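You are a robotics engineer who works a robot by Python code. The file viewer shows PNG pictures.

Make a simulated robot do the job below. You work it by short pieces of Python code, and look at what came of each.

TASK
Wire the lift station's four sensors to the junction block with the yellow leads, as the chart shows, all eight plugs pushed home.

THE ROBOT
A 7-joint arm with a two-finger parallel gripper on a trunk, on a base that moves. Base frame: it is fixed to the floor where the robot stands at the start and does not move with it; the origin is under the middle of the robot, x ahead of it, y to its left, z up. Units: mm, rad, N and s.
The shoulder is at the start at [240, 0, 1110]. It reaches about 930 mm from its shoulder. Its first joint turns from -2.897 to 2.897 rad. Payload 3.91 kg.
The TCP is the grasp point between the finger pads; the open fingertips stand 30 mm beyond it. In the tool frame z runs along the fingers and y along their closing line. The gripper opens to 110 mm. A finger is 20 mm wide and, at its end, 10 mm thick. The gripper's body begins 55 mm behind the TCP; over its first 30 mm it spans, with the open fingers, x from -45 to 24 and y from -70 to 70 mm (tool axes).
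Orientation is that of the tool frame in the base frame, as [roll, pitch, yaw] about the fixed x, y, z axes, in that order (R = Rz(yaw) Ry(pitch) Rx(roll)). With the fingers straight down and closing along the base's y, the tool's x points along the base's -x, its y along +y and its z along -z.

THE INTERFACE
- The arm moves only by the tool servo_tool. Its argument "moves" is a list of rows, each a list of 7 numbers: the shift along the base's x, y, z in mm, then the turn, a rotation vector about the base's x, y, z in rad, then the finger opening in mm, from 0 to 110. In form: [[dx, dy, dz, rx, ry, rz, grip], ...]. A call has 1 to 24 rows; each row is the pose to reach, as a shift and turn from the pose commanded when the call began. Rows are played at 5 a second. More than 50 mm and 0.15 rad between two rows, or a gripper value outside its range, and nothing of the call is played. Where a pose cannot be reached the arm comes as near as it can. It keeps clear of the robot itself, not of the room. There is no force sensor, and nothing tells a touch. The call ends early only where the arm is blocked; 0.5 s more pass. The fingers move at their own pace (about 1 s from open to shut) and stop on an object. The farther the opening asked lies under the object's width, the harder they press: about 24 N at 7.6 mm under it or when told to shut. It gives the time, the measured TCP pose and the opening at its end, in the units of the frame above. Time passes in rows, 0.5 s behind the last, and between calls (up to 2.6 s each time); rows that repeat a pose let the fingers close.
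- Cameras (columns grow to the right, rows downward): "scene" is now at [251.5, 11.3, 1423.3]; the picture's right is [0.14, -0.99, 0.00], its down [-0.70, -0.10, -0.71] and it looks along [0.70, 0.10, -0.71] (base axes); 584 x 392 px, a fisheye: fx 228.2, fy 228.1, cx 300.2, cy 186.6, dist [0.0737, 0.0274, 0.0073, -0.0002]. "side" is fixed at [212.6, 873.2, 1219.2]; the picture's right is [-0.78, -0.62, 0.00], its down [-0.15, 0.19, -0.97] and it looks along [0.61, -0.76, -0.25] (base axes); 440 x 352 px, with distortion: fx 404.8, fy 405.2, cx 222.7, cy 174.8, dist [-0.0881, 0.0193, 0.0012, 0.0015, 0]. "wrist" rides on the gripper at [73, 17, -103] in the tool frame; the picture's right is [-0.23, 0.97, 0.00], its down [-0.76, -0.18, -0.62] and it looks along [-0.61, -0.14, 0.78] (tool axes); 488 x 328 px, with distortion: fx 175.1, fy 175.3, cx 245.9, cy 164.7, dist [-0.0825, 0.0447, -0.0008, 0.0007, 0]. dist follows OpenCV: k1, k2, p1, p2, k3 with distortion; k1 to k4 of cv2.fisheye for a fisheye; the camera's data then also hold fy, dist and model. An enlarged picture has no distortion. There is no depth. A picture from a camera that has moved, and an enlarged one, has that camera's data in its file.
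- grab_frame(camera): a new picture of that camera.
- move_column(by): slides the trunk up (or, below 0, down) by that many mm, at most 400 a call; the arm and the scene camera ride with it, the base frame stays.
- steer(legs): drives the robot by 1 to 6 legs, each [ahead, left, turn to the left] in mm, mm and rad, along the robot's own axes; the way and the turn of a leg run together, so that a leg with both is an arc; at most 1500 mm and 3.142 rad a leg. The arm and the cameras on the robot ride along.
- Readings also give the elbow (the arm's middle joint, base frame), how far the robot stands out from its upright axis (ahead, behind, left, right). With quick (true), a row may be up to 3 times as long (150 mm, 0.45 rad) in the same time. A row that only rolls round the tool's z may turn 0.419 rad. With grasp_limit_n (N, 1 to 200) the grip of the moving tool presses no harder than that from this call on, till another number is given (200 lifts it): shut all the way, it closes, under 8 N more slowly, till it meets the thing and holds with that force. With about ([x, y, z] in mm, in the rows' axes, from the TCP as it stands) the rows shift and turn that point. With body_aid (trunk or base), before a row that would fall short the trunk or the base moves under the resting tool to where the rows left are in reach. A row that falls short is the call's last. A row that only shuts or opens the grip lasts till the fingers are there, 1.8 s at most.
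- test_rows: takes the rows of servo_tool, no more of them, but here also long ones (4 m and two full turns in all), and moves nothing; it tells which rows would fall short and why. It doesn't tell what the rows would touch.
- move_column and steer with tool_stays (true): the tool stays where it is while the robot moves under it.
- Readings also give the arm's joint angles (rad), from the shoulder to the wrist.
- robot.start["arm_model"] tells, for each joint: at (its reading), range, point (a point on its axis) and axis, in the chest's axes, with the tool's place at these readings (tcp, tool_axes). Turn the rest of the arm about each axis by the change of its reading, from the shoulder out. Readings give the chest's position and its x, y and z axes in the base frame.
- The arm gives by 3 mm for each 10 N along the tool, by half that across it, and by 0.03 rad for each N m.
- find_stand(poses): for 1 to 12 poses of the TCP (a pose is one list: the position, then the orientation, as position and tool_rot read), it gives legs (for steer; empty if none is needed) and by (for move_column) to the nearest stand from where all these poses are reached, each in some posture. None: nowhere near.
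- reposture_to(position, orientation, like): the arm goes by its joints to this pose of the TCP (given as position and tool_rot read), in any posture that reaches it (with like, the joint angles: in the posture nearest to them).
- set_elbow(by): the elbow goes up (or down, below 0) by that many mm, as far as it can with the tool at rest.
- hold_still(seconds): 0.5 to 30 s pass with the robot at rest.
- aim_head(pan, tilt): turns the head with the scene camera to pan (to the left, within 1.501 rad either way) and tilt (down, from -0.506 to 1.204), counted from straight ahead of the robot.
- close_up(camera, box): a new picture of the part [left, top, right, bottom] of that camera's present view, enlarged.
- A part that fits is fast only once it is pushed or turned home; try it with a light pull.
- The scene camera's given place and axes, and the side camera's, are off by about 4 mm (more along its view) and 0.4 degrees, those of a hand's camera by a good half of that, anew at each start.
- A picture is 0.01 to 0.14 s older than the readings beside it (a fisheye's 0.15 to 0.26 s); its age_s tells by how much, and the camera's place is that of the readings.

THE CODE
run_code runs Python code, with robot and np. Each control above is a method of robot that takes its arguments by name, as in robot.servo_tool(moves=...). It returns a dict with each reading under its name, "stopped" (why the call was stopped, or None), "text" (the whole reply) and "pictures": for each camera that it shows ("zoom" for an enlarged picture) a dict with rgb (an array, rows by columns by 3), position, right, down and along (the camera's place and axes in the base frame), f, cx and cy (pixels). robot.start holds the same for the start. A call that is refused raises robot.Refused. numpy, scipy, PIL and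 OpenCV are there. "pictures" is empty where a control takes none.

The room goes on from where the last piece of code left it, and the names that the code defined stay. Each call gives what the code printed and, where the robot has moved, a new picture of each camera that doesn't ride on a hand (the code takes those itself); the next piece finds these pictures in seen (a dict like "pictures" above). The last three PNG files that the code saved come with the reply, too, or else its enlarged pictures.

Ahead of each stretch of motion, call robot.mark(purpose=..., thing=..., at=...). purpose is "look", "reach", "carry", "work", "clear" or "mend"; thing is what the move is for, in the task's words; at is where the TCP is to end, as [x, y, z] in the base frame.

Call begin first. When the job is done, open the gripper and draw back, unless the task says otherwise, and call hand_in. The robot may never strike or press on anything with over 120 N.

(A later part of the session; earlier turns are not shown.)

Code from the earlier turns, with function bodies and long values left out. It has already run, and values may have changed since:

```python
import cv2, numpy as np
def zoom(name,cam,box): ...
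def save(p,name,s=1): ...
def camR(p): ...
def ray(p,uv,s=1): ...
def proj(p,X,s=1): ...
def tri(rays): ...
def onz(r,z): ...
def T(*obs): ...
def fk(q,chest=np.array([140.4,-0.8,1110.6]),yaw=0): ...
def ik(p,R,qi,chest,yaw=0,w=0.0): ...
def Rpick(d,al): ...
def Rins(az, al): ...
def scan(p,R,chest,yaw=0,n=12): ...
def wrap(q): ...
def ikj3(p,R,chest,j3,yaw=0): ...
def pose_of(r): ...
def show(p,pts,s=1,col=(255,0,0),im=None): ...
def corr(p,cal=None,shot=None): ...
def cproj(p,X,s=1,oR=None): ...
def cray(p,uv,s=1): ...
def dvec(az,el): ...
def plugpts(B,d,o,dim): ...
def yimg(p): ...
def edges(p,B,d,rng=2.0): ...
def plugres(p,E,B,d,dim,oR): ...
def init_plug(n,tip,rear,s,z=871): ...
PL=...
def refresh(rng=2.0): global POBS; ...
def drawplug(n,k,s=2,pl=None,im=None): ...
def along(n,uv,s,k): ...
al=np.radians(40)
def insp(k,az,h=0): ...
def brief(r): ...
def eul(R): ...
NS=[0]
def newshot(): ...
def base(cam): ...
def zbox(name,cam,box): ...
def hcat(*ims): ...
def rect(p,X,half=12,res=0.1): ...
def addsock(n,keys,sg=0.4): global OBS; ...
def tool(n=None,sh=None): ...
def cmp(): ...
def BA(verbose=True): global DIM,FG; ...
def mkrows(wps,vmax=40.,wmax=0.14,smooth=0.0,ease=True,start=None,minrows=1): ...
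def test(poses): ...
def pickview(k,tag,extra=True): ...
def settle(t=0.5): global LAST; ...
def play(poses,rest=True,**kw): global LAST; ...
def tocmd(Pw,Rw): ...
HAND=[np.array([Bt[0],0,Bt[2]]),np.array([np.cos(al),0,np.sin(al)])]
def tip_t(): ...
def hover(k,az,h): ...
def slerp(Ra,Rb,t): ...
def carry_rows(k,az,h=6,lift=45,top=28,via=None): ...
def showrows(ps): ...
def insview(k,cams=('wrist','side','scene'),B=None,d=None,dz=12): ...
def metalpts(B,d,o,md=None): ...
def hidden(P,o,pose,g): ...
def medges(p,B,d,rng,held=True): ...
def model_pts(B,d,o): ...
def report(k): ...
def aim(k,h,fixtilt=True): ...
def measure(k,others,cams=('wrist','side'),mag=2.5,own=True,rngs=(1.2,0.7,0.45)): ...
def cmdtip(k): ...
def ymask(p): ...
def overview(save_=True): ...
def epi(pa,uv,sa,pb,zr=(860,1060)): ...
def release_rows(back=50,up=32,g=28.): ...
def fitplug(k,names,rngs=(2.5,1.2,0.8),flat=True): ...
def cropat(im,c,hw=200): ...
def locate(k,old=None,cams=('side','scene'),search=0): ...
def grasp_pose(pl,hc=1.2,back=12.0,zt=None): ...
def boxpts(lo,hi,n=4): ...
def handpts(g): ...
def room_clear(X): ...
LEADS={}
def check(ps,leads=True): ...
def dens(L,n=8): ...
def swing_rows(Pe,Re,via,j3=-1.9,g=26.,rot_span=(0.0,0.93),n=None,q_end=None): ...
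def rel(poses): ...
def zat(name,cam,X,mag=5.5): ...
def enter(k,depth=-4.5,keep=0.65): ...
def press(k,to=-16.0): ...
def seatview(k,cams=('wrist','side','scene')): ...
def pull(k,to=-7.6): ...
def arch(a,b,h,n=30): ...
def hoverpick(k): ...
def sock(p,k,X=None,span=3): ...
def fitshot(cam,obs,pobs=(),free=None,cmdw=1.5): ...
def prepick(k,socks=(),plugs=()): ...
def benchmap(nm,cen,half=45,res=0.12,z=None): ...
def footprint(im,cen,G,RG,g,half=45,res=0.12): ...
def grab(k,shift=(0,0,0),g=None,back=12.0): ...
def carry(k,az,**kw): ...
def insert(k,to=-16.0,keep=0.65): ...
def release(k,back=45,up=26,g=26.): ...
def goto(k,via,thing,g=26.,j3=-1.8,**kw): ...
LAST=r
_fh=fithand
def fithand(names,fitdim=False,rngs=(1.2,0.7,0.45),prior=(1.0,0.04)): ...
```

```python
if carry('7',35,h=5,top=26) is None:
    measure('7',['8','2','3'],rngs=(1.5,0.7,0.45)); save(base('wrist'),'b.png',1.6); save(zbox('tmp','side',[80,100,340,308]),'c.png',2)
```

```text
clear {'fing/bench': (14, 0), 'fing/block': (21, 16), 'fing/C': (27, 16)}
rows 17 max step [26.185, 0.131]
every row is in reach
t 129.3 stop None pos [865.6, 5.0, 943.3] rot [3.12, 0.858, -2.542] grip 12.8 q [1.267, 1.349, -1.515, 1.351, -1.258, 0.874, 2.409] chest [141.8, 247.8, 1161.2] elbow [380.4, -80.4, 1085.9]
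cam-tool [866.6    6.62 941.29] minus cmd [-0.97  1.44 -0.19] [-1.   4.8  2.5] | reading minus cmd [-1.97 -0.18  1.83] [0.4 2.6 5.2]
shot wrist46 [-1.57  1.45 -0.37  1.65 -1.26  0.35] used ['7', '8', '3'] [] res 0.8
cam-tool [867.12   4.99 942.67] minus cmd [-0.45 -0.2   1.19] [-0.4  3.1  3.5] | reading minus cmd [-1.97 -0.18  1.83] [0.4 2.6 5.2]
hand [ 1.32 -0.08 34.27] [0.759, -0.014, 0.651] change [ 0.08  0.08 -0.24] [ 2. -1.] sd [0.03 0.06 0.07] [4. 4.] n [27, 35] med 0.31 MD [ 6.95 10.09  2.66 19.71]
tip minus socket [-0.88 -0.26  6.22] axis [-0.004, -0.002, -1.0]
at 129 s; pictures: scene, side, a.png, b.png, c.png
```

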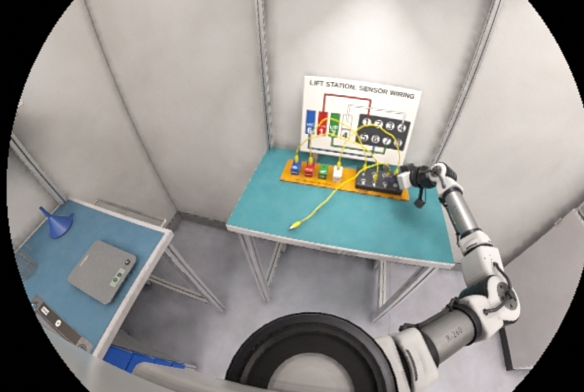

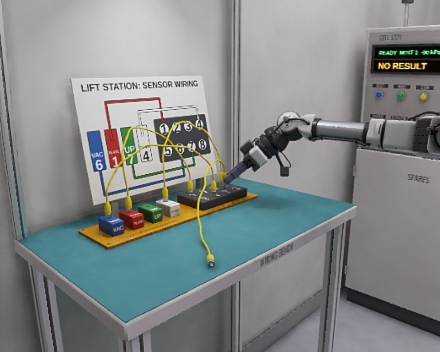

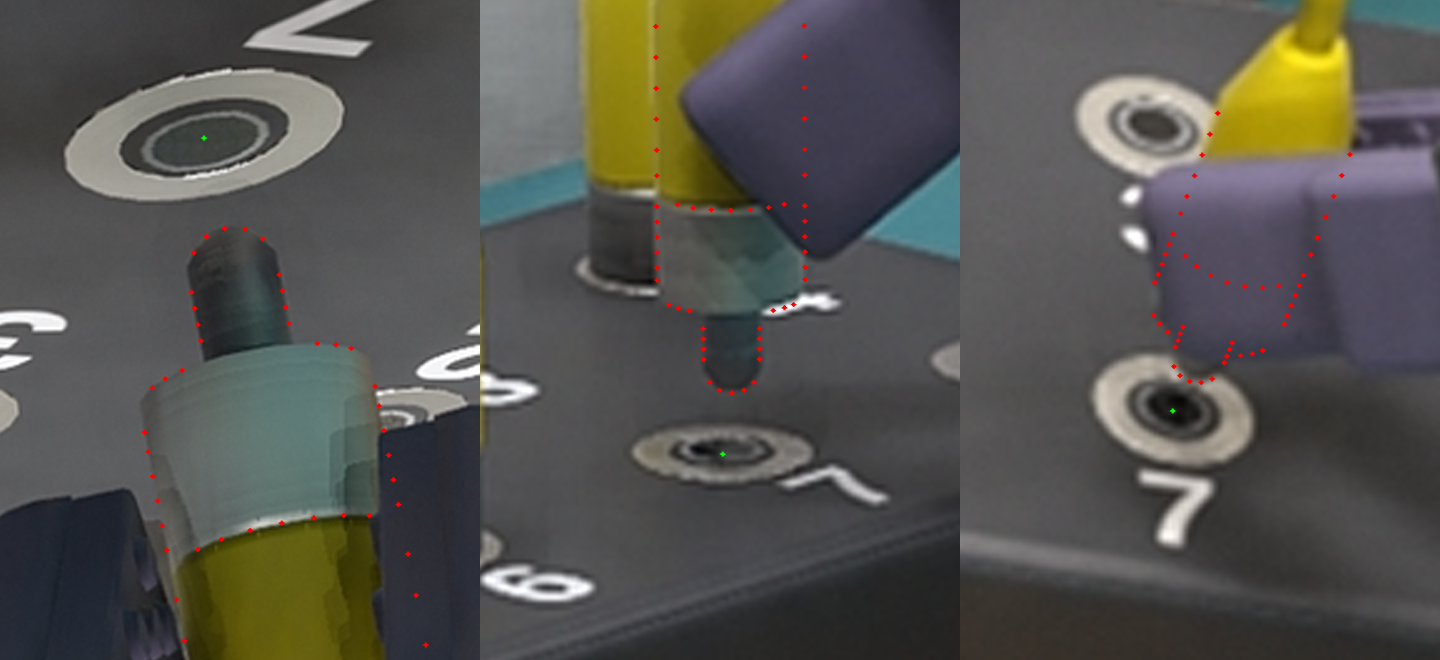

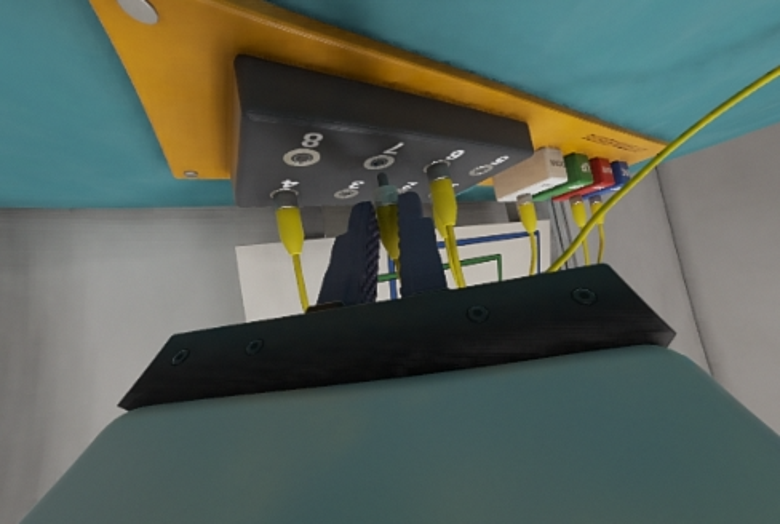

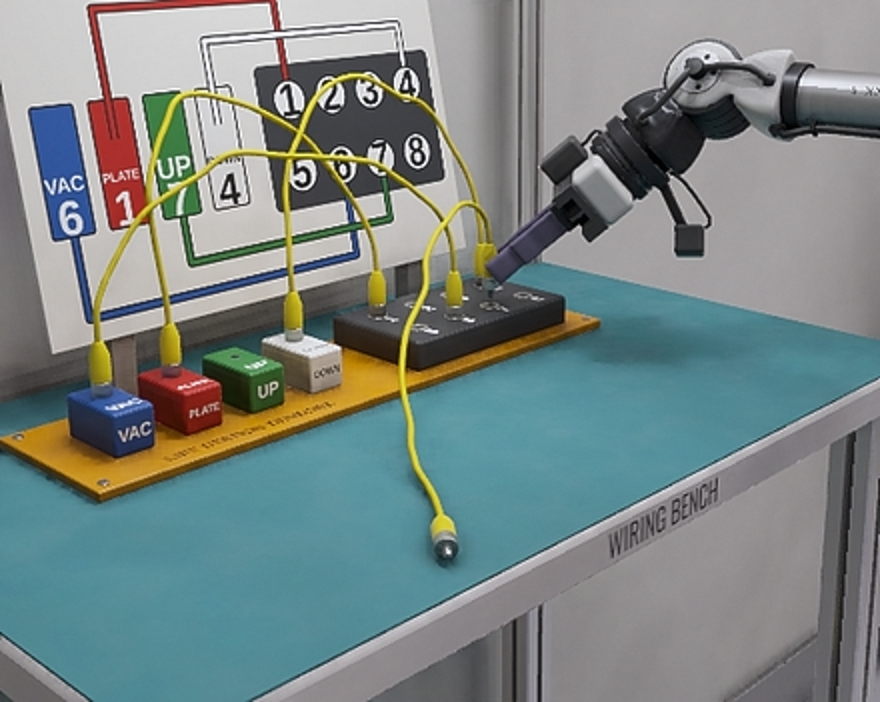

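```python
enter('7'); measure('7',['8','3'],own=False,rngs=(1.5,0.8,0.45))
```

```text
t 131.3 stop None pos [866.5, 6.6, 933.8] rot [3.13, 0.868, -2.539] grip 12.8 q [1.269, 1.332, -1.52, 1.349, -1.264, 0.857, 2.395] chest [141.4, 247.8, 1161.2] elbow [380.4, -77.2, 1077.0]
cam-tool [867.36   6.22 933.49] minus cmd [-0.71  0.94  2.85] [-1.7 -4.1  2.3] | reading minus cmd [-1.57  1.32  3.15] [-1.8 -5.8  0.6]
commanded tip [ 0.41  0.09 -5.63]
shot wrist47 [-0.52  0.11 -0.35  0.9   0.91  0.51] used ['8'] [] res 0.21
cam-tool [867.36   5.47 933.61] minus cmd [-0.71  0.19  2.96] [-1.8 -5.   1.3] | reading minus cmd [-1.57  1.32  3.15] [-1.8 -5.8  0.6]
hand [ 1.19 -0.26 34.66] [0.766, -0.017, 0.642] change [-0.13 -0.17  0.39] [12. -4.] sd [0.03 0.07 0.07] [4. 5.] n [26, 31] med 0.48 MD [ 6.95 10.09  2.66 19.71]
tip minus socket [ 0.15  0.12 -2.74] axis [0.0, -0.011, -1.0]
at 131 s; pictures: scene, side, a.png
```

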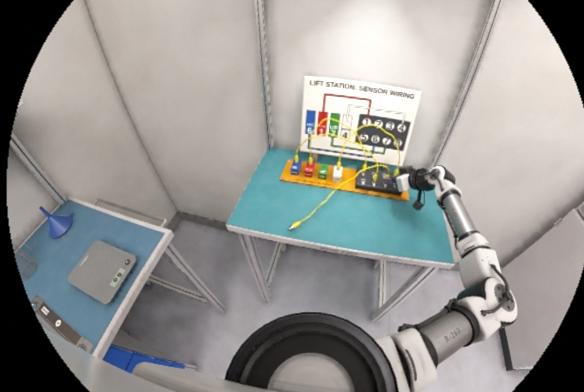

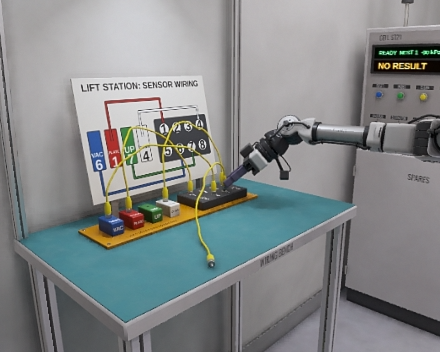

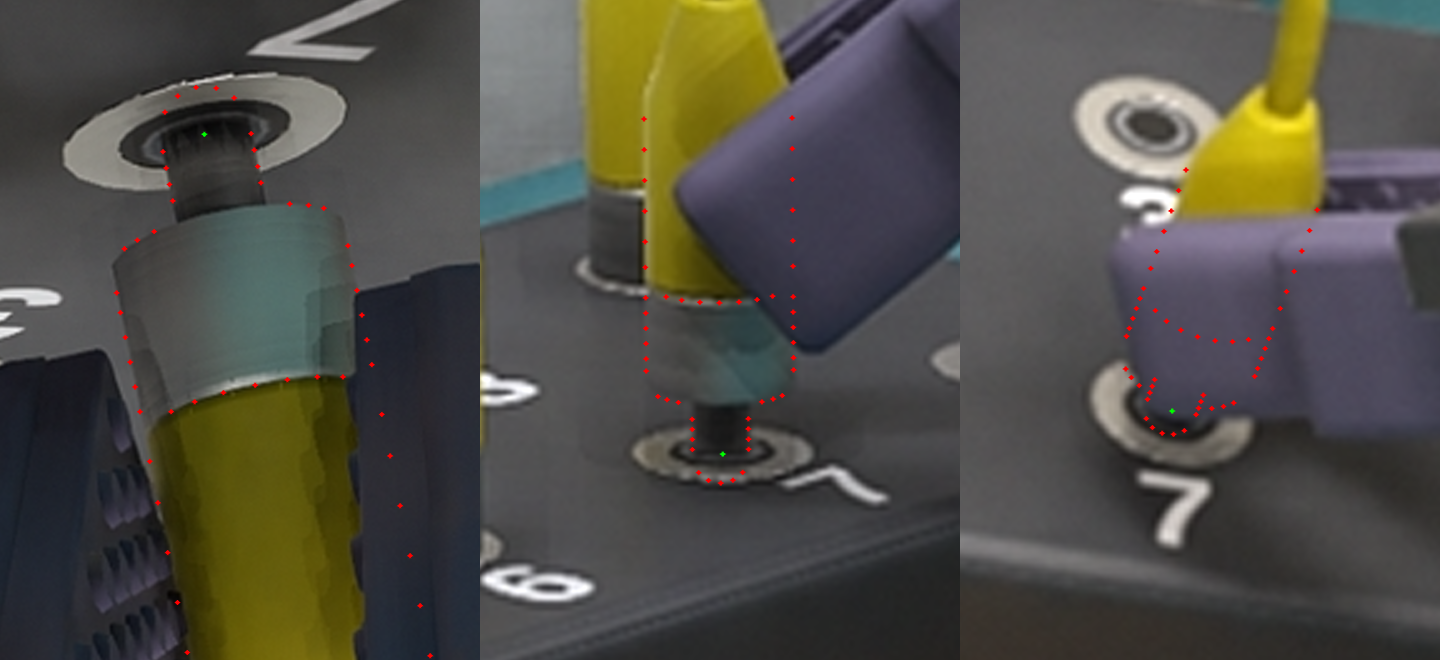

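```python
press('7',to=-16.4); fitshot('wrist',[],cmdw=50); seatview('7',('wrist','side'))
```

```text
t 133.1 stop None pos [866.2, 6.2, 927.7] rot [3.131, 0.878, -2.534] grip 12.8 q [1.271, 1.314, -1.524, 1.342, -1.262, 0.848, 2.374] chest [141.0, 247.8, 1160.9] elbow [375.8, -75.0, 1070.7]
cam-tool [868.12   6.7  925.47] minus cmd [0.05 1.42 5.44] [  0.8 -12.4   2.8] | reading minus cmd [-1.87  0.92  7.67] [  3.4 -14.4   4.8]
commanded tip [  0.67  -0.02 -16.4 ]
shot wrist48 [ 0.29  0.92 -1.03  1.47 -1.36 -0.65] used [] [] res None
at 133 s; pictures: scene, side, a.png
```

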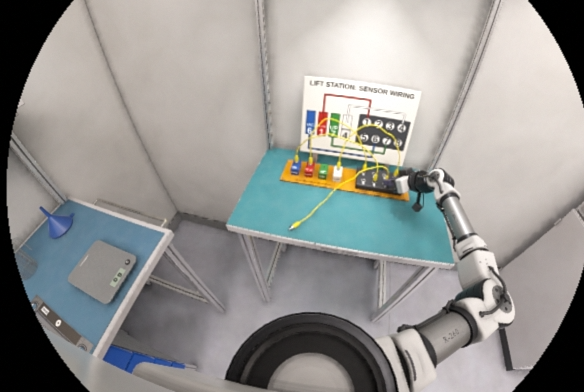

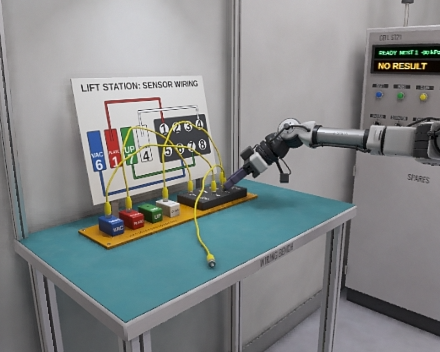

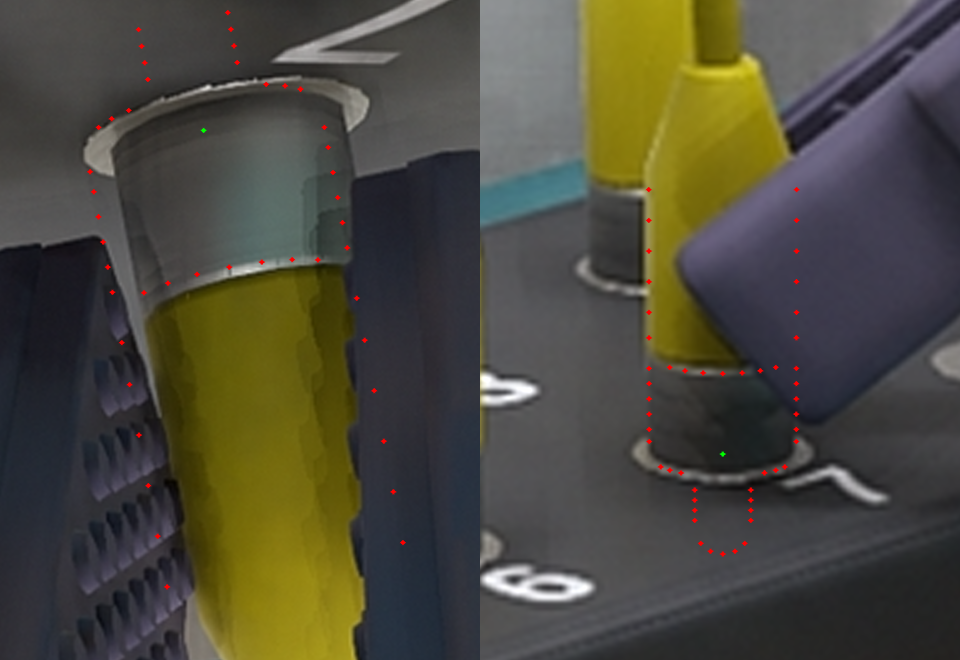

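```python
pull('7',to=-7.8); fitshot('wrist',[],cmdw=50); seatview('7',('wrist','side'))
PL['DL2']=PL['DL'].copy(); PL['DL2'][:2]=[668,325]; PL['DL2'][3]=np.radians(130); i1=locate('DL2',search=25); save(i1,'b.png')
n=NS[0]; s=zbox('s%d_o'%n,'side',[80,100,320,292]); c=zat('c%d_o'%n,'scene',[850,200,930],3.2); save(hcat(cv2.resize(s['rgb'],None,fx=2,fy=2),cv2.resize(c['rgb'],None,fx=1.3,fy=1.3)),'c.png')
ch=np.array(LAST['chest position']); G,RG=grasp_pose(PL['DL2'])
for j3 in(-1.4,-1.7,-2.0,-2.3): print(ikj3(G,RG,ch,j3))
```

```text
t 134.4 stop None pos [868.1, 6.3, 927.9] rot [3.125, 0.86, -2.539] grip 12.7 q [1.265, 1.326, -1.527, 1.34, -1.264, 0.859, 2.388] chest [142.5, 247.0, 1160.9] elbow [383.3, -76.2, 1074.1]
cam-tool [867.66   6.38 925.21] minus cmd [-0.41  1.1  -3.42] [-3.7  4.5  4. ] | reading minus cmd [ 0.03  1.02 -0.73] [-3.6  2.6  4.4]
commanded tip [ 0.67 -0.02 -7.8 ]
shot wrist49 [ 0.08  1.29  0.11  1.06 -0.35  0.36] used [] [] res None
search [27.1   5.    6.    0.24]
DL2 [670.28 334.9  866.02] [2.41, -0.007] moved [-2.72  3.9  -0.26] n {'s49_DL2': 21, 'c49_DL2': 25} med 0.44
[ 0.83  1.11 -1.4   1.59 -1.33  1.8  -1.59]
[ 0.84  1.41 -1.7   1.59 -1.04  1.52 -1.7 ]
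[ 0.75  1.7  -2.    1.59 -0.71  1.29 -1.9 ]
[ 0.6   1.92 -2.3   1.59 -0.36  1.15 -2.14]
at 134 s; pictures: scene, side, a.png, b.png, c.png
```

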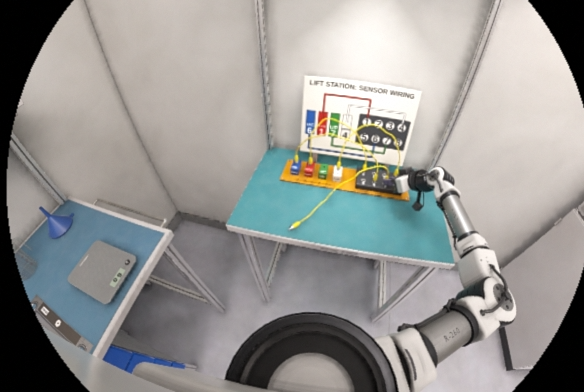

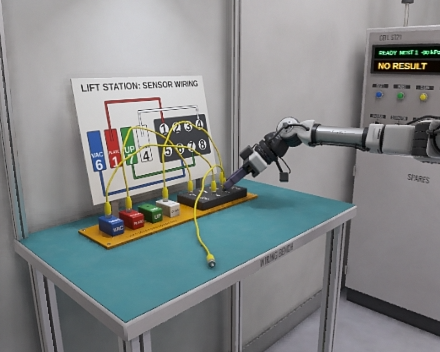

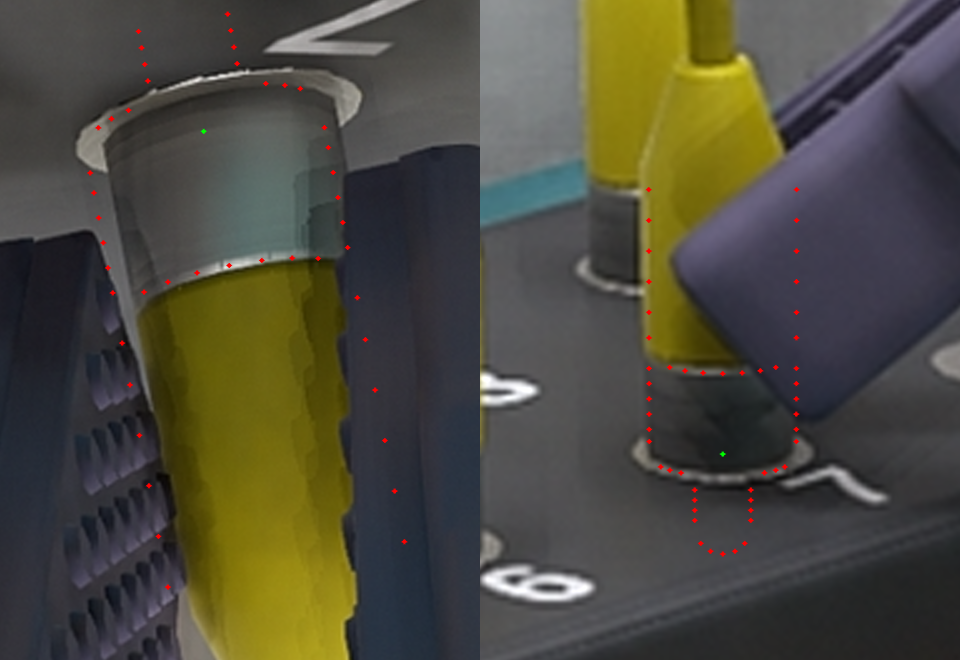

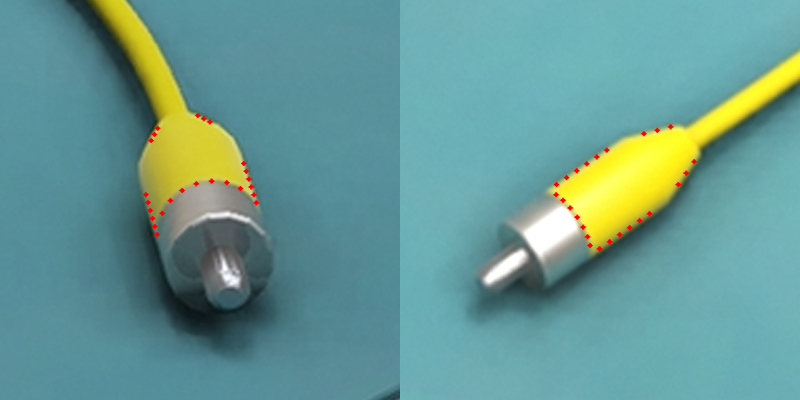

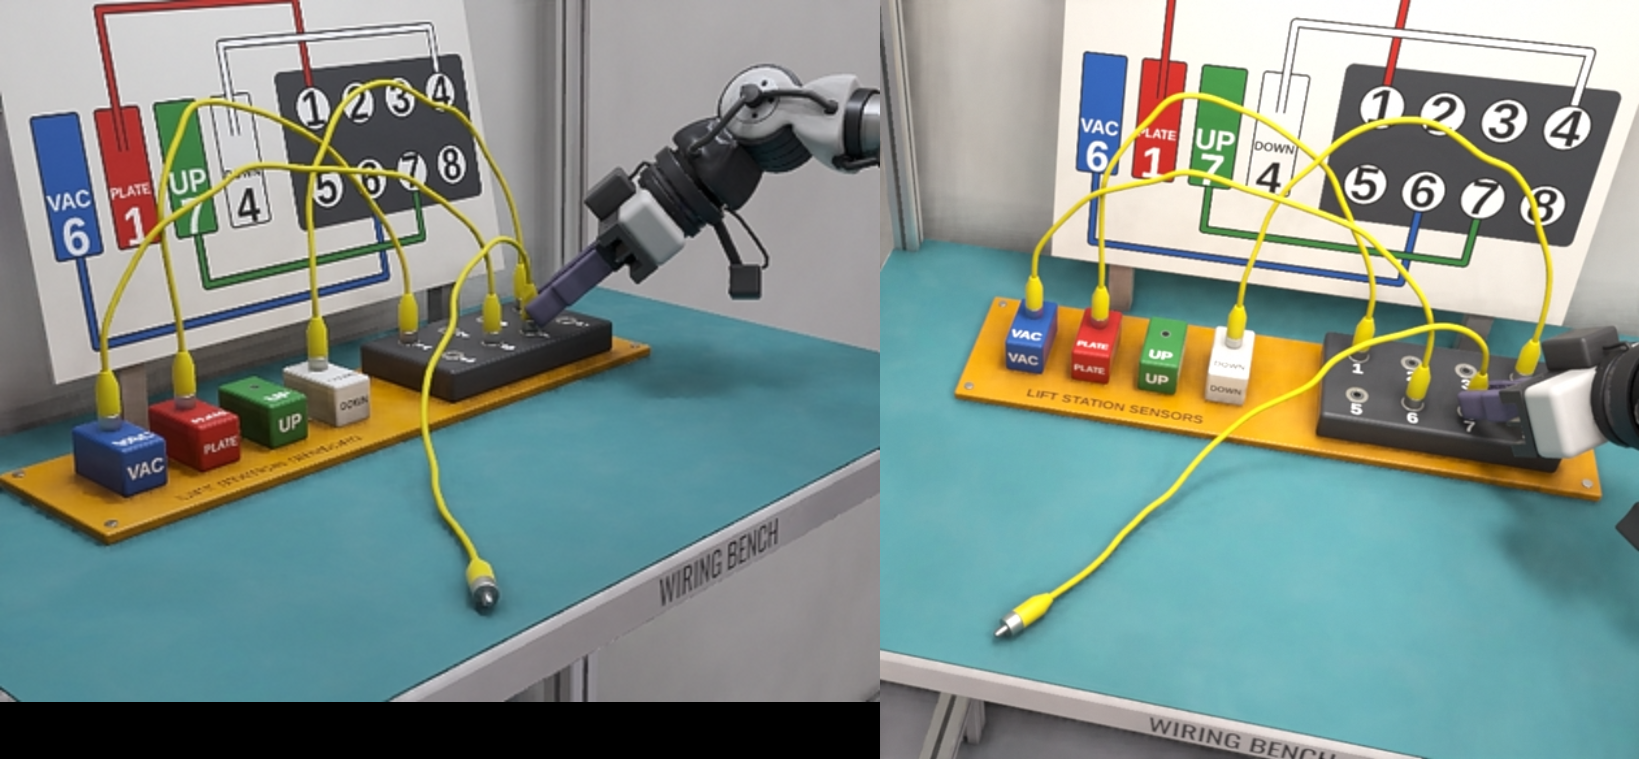

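```python
def trace(pts,s,c):
    for u,v in pts:
        m=ymask(c); x=int(round((u-880)/1.3)); y=v/1.3; ys=np.where(m[:,x])[0]; ys=ys[np.abs(ys-y)<5]
        print((u,v),epi(c,(x,ys.mean() if len(ys) else y),1,s,(860,1130)))
trace([(1050,220),(1080,196),(1130,182),(1180,173),(1220,177),(1260,188),(1320,207),(1380,232),(1410,265)],s,c); print()
trace([(1470,333),(1430,325),(1380,337),(1340,365),(1280,397),(1230,428),(1190,468),(1140,517),(1090,570)],s,c)
release('7',back=45,up=30)
```

```text
(1050, 220) [[766.0, 327.0, 1119.0], [798.0, 331.0, 1097.0], [830.0, 336.0, 1075.0], [910.0, 346.0, 1021.0], [941.0, 351.0, 1000.0]]
(1080, 196) [[824.0, 316.0, 1096.0], [889.0, 323.0, 1053.0], [920.0, 326.0, 1032.0], [936.0, 328.0, 1022.0], [952.0, 329.0, 1012.0]]
(1130, 182) [[856.0, 288.0, 1090.0], [911.0, 291.0, 1055.0], [925.0, 291.0, 1046.0], [958.0, 293.0, 1026.0], [997.0, 295.0, 1001.0]]
(1180, 173) [[887.0, 257.0, 1082.0], [961.0, 256.0, 1038.0], [988.0, 256.0, 1021.0], [990.0, 256.0, 1020.0], [1030.0, 256.0, 995.0], [1053.0, 256.0, 981.0], [1062.0, 256.0, 976.0]]
(1220, 177) [[834.0, 232.0, 1112.0], [884.0, 230.0, 1081.0], [901.0, 229.0, 1071.0], [937.0, 227.0, 1049.0], [1074.0, 221.0, 965.0], [1143.0, 218.0, 922.0]]
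(1260, 188) [[834.0, 208.0, 1105.0], [913.0, 201.0, 1056.0], [934.0, 199.0, 1042.0], [1120.0, 183.0, 926.0], [1225.0, 174.0, 861.0]]
(1320, 207) [[842.0, 169.0, 1090.0], [928.0, 156.0, 1035.0], [941.0, 154.0, 1026.0], [1001.0, 145.0, 988.0], [1199.0, 115.0, 861.0]]
(1380, 232) [[856.0, 126.0, 1069.0], [927.0, 111.0, 1022.0], [973.0, 101.0, 992.0], [1069.0, 80.0, 928.0]]
(1410, 265) [[861.0, 101.0, 1042.0], [917.0, 86.0, 1003.0], [982.0, 69.0, 957.0], [1115.0, 35.0, 864.0]]

(1470, 333) [[884.0, 41.0, 973.0], [891.0, 38.0, 968.0], [925.0, 27.0, 941.0], [979.0, 8.0, 899.0]]
(1430, 325) [[856.0, 78.0, 998.0], [905.0, 63.0, 960.0], [1004.0, 34.0, 883.0]]
(1380, 337) [[826.0, 115.0, 1006.0], [871.0, 104.0, 969.0], [957.0, 82.0, 900.0]]
(1340, 365) [[802.0, 142.0, 1006.0], [810.0, 141.0, 1000.0], [833.0, 136.0, 980.0], [872.0, 128.0, 947.0]]
(1280, 397) [[764.0, 180.0, 1002.0], [770.0, 179.0, 996.0], [776.0, 179.0, 991.0], [800.0, 175.0, 969.0], [839.0, 169.0, 934.0], [852.0, 167.0, 921.0]]
(1230, 428) [[742.0, 210.0, 992.0], [769.0, 208.0, 966.0], [833.0, 202.0, 903.0]]
(1190, 468) [[808.0, 228.0, 883.0]]
(1140, 517) [[770.0, 261.0, 868.0]]
(1090, 570) [[722.0, 291.0, 863.0]]
t 136.3 stop None pos [830.8, -21.6, 960.9] rot [3.13, 0.868, -2.534] grip 25.6 q [1.381, 1.361, -1.496, 1.436, -1.236, 0.915, 2.391] chest [142.3, 247.3, 1157.3] elbow [339.6, -93.8, 1083.2]
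cam-tool [831.36 -20.14 958.24] minus cmd [-0.12  0.77 -0.39] [-3.9 -3.   3.8] | reading minus cmd [-0.68 -0.69  2.27] [-1.8 -5.8  5.6]
at 136 s; pictures: scene, side
```

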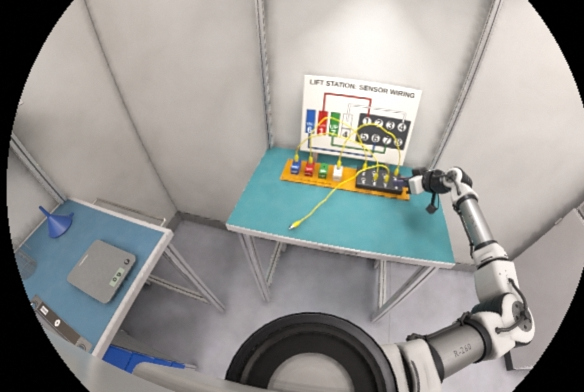

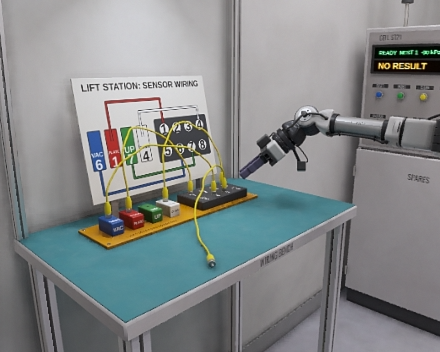

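```python
LEADS['C']=dens([(950,365,900),(950,365,945),(945,351,995),(950,328,1015),(955,293,1028),(955,256,1040),(940,227,1047),(934,199,1042),(928,156,1035),(925,111,1022),(915,86,1003),(895,64,950),(892,62,893)])
LEADS['D']=dens([(888,20,893),(888,20,938),(891,38,968),(890,70,972),(871,104,969),(868,128,950),(845,169,928),(833,202,903),(808,228,883),(770,261,868),(722,291,863)])
if goto('DL2',[(755,50,995),(705,215,985)],'left plug of the yellow lead from socket 7',j3=-1.8) is None:
    prepick('DL2'); save(zbox('tmp','side',[80,100,340,308]),'c.png',2)
```

```text
q end [ 0.82  1.57 -1.8   1.6  -0.87  1.43 -1.76]
turn 4.67 way 416.0
clear {'fing/bench': (21, 35)}
rows 36 max step [12.547, 0.141]
every row is in reach
t 144.7 stop None pos [687.8, 318.3, 909.9] rot [3.138, -0.696, 2.411] grip 25.6 q [0.838, 1.208, -1.449, 1.604, -1.229, 1.744, -1.585] chest [140.6, 247.6, 1158.4] elbow [494.9, 21.4, 1038.0]
cam-tool [686.38 318.07 908.93] minus cmd [-2.96  0.29 -0.96] [ 0.9 -1.6 -0.1] | reading minus cmd [-1.54  0.52  0.01] [ 0.6 -3.4 -1. ]
shot wrist51 [ 0.85  0.5   0.28  0.76 -0.84 -0.57] used [] [('DL2', 25)] res 1.11
cam-tool [687.46 318.16 908.51] minus cmd [-1.87  0.38 -1.38] [ 0.7 -2.7 -0.5] | reading minus cmd [-1.54  0.52  0.01] [ 0.6 -3.4 -1. ]
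plug change [-0.52 -0.01  0.    0.01  0.  ] step [ -0.02   1.08 -18.62] [-1.  3.  8.]
at 145 s; pictures: scene, side, a.png, b.png, c.png
```

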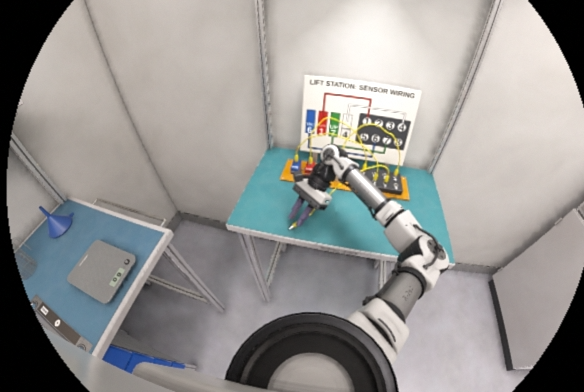

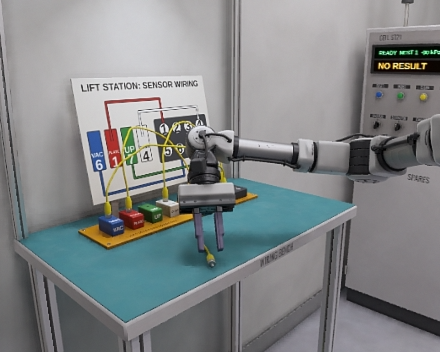

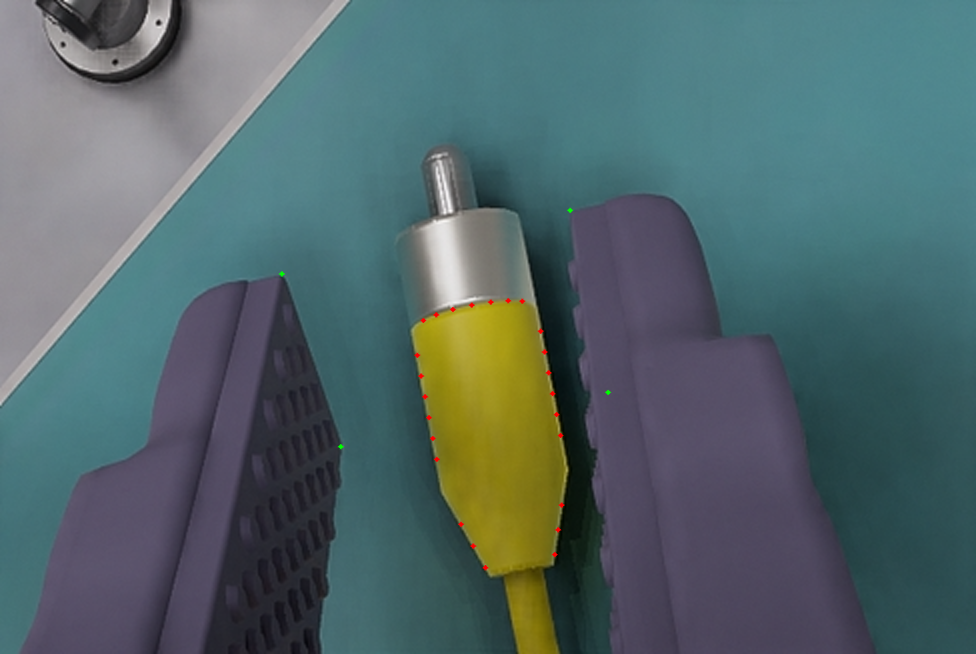

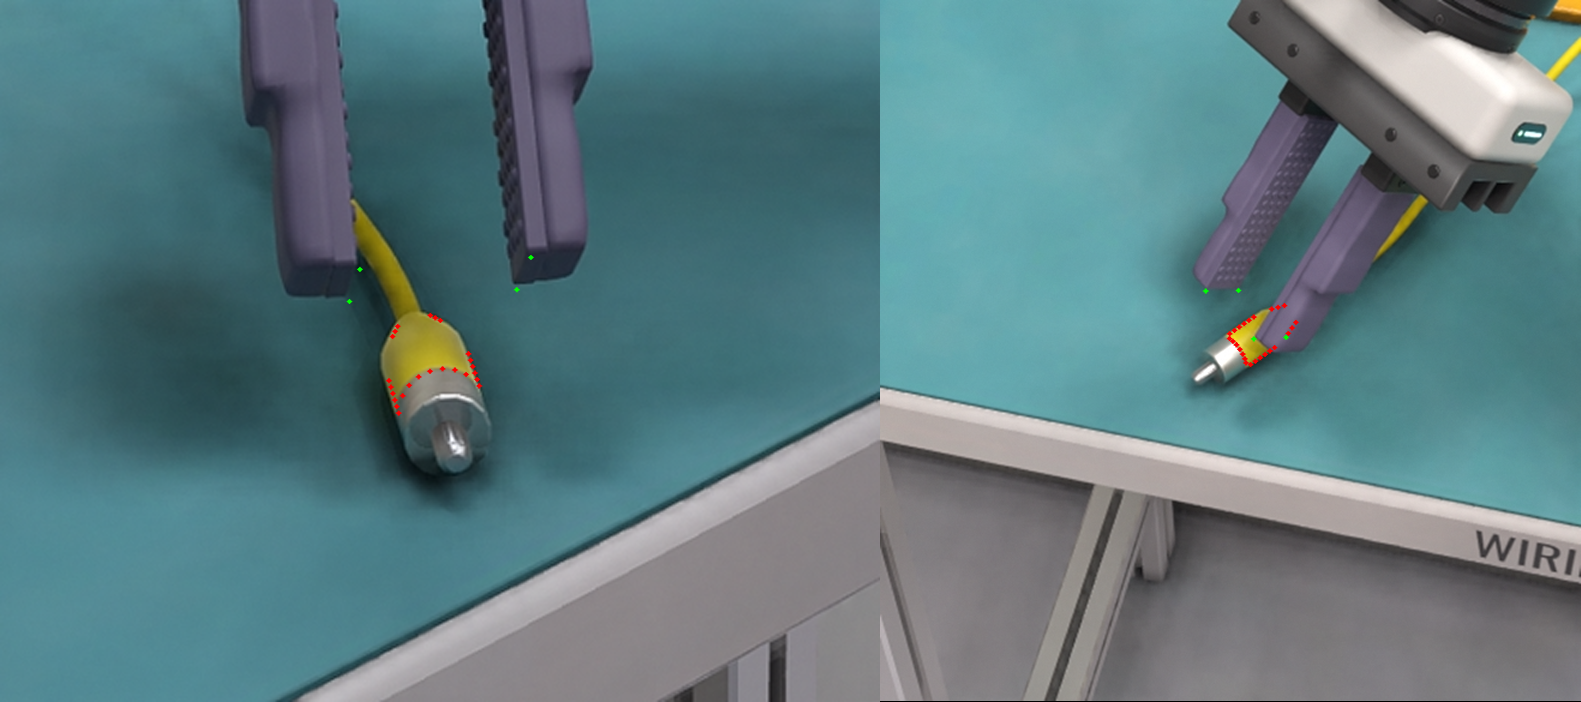

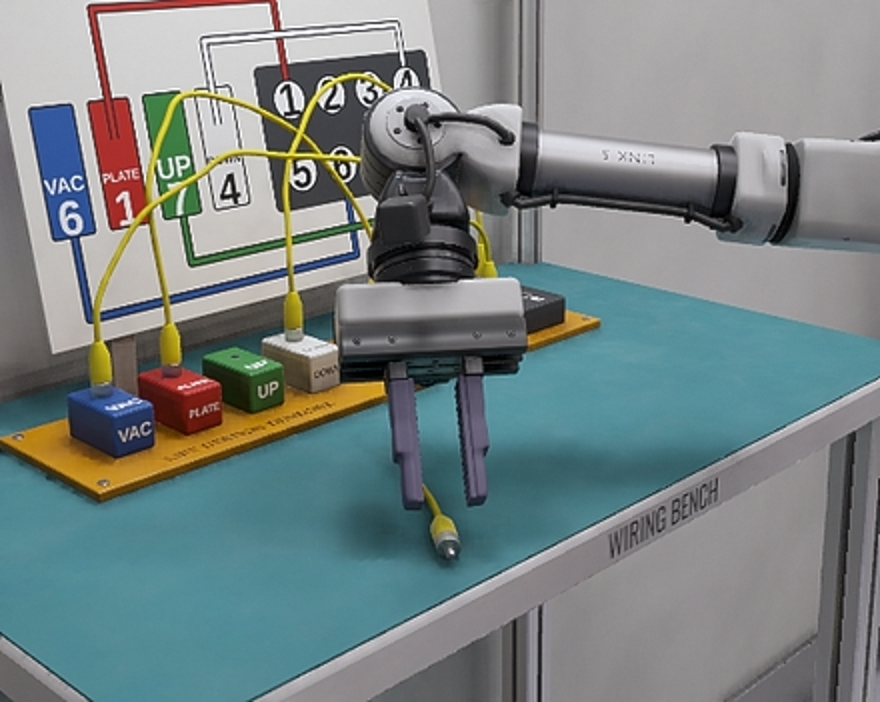

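```python
grab('DL2',shift=(0,0,-1.1))
LEADS.pop('D')
ps=carry_rows('UP',-10,h=5,top=22); showrows(ps); check(ps); test(ps)
```

```text
t 147.0 stop None pos [687.7, 319.1, 891.3] rot [-3.14, -0.699, 2.418] grip 12.8 q [0.833, 1.189, -1.471, 1.58, -1.251, 1.735, -1.616] chest [140.6, 247.6, 1158.4] elbow [493.1, 20.4, 1029.4]
cam-tool [688.52 318.52 890.32] minus cmd [-0.79 -0.34  0.15] [ 1.6  0.5 -0.7] | reading minus cmd [-1.61  0.24  1.13] [ 0.4 -1.3  1.3]
shot wrist52 [-0.09 -0.47 -0.4   1.04 -0.29  0.86] used [] [] res None
in hand from bench pose [ 2.88 -0.18 34.72]
hand [ 3.53  0.05 33.49] [0.676, 0.002, 0.737] change [0.93 0.05 0.09] [-131.    3.] sd [0.21 0.1  0.54] [12.  6.] n [27] med 0.44 MD [ 6.95 10.09  2.66 19.71]
[657. 348. 876.] cam [ 705.  327. 1029.] step 12.7 0.034 0
[662. 346. 891.] cam [ 698.  332. 1048.] step 19.1 0.087 0
[669. 344. 901.] cam [ 690.  339. 1061.] step 14.6 0.118 0
[679. 341. 908.] cam [ 683.  344. 1070.] step 13.6 0.125 0
[694. 335. 914.] cam [ 680.  347. 1074.] step 14.5 0.126 0
[716. 328. 915.] cam [ 684.  347. 1073.] step 19.2 0.126 0
[741. 319. 916.] cam [ 692.  345. 1068.] step 21.4 0.126 0
[767. 311. 917.] cam [ 700.  343. 1061.] step 21.6 0.126 0
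[793. 303. 919.] cam [ 709.  339. 1053.] step 21.6 0.126 0
[819. 295. 922.] cam [ 720.  334. 1044.] step 21.6 0.125 0
[845. 286. 924.] cam [ 733.  328. 1034.] step 22.0 0.119 0
[872. 278. 924.] cam [ 750.  320. 1022.] step 23.8 0.098 0
[899. 269. 922.] cam [ 770.  311. 1010.] step 25.5 0.079 0
[924. 261. 916.] cam [789. 303. 996.] step 23.9 0.067 0
[937. 257. 909.] cam [799. 299. 984.] step 14.3 0.034 0
[941. 256. 905.] cam [803. 297. 978.] step 5.9 0.011 0
clear {'fing/bench': (14, 0), 'fing/sens': (23, 15), 'body/A': (30, 15)}
rows 16 max step [25.475, 0.126]
every row is in reach
at 147 s; pictures: scene, side, a.png, b.png
```

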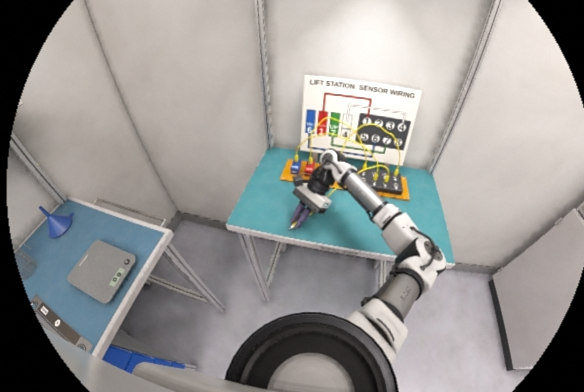

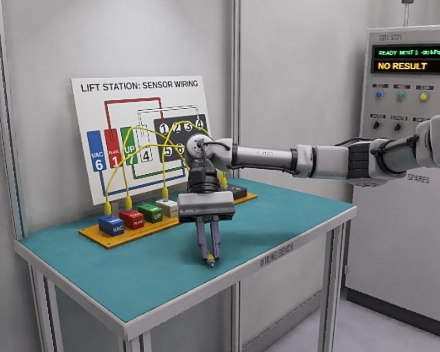

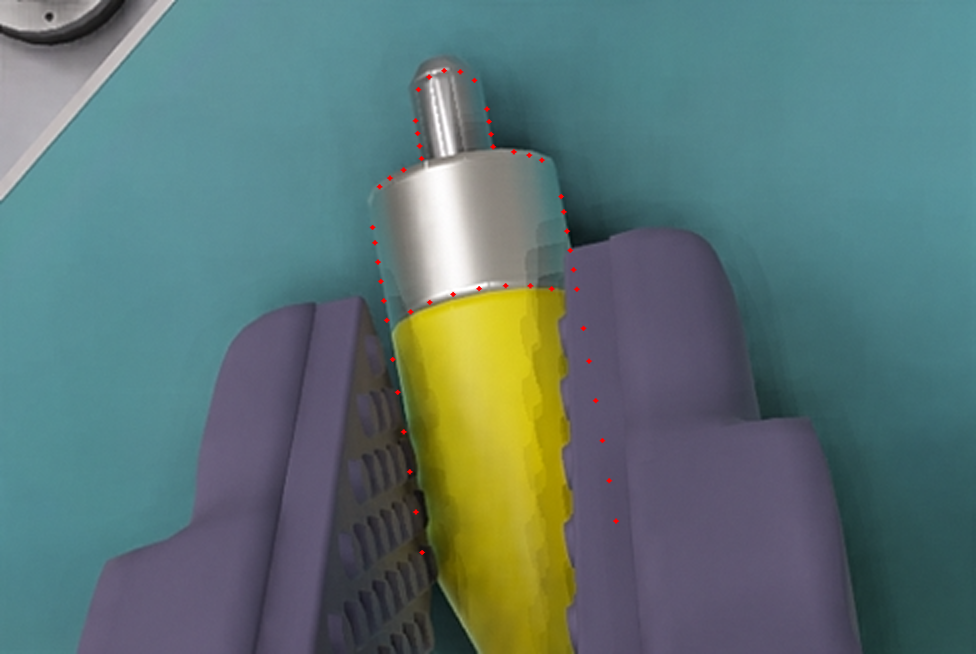

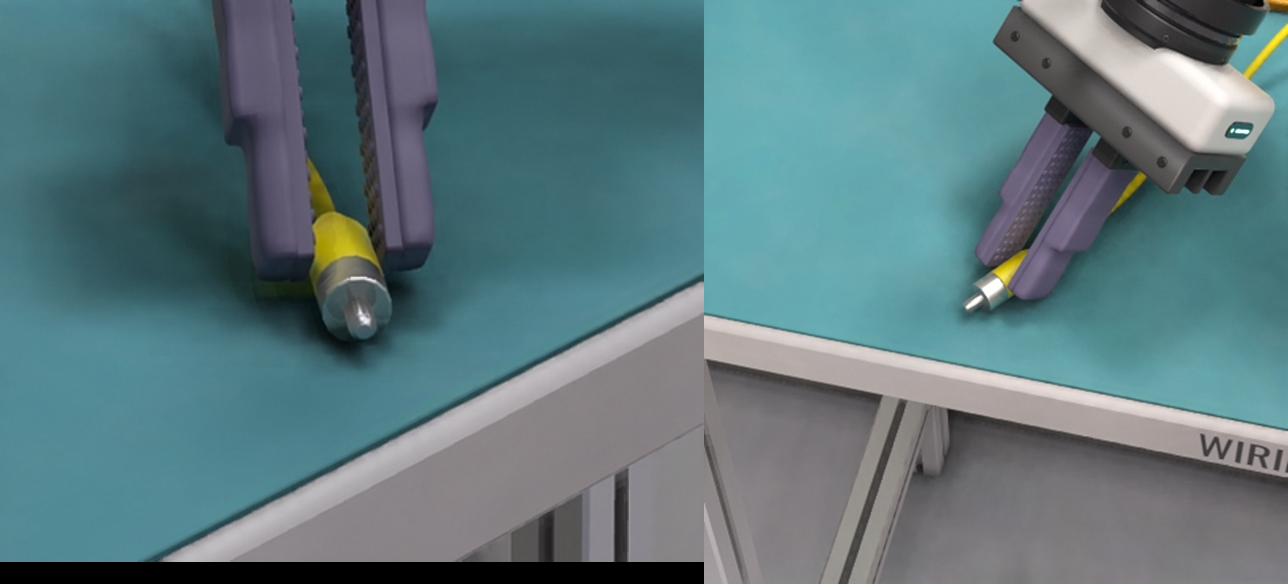

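```python
d=np.array([np.cos(al),0,np.sin(al)]); HAND[:]=[np.array([3.1,0,34.1]),d]
n=NS[0]; _fh(['w%d_h'%n],rngs=(0.5,0.4,0.35),prior=(0.6,0.008))
ok=abs(HAND[1][0]-0.76)<0.02; print(ok)
if ok and carry('UP',-10,h=5,top=22) is None:
    measure('UP',['5'],rngs=(1.5,0.7,0.45)); save(base('wrist'),'b.png',1.6); save(zbox('tmp','side',[80,100,320,292]),'c.png',2)
```

```text
hand [ 3.38  0.04 34.7 ] [0.755, 0.005, 0.656] change [0.28 0.04 0.6 ] [-17.   5.] sd [0.21 0.08 0.52] [7. 4.] n [32] med 0.33 MD [ 6.95 10.09  2.66 19.71]
True
clear {'fing/bench': (14, 0), 'fing/sens': (23, 15)}
rows 16 max step [26.337, 0.132]
every row is in reach
t 151.2 stop None pos [915.5, 262.2, 949.6] rot [-3.129, 0.854, 2.979] grip 12.8 q [0.768, 1.492, -1.691, 1.695, -2.496, 1.157, -1.808] chest [140.7, 247.4, 1159.2] elbow [521.6, 25.3, 1126.7]
cam-tool [915.04 263.07 948.7 ] minus cmd [-2.2   3.12 -0.91] [-1.5  4.4  3. ] | reading minus cmd [-1.74  2.26 -0.01] [-3.3  1.8  2.4]
shot wrist53 [-0.23  1.02  0.84  2.05  0.1   0.38] used ['UP'] [] res 0.12
cam-tool [915.77 262.35 949.87] minus cmd [-1.47  2.41  0.27] [-2.6  2.6  2.6] | reading minus cmd [-1.74  2.26 -0.01] [-3.3  1.8  2.4]
hand [ 3.   -0.02 35.73] [0.77, 0.007, 0.638] change [-0.38 -0.06  1.03] [24.  2.] sd [0.06 0.05 0.16] [5. 3.] n [33, 30] med 0.42 MD [ 6.95 10.09  2.66 19.71]
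tip minus socket [-1.04  2.24  4.83] axis [-0.026, 0.004, -1.0]
at 151 s; pictures: scene, side, a.png, b.png, c.png
```

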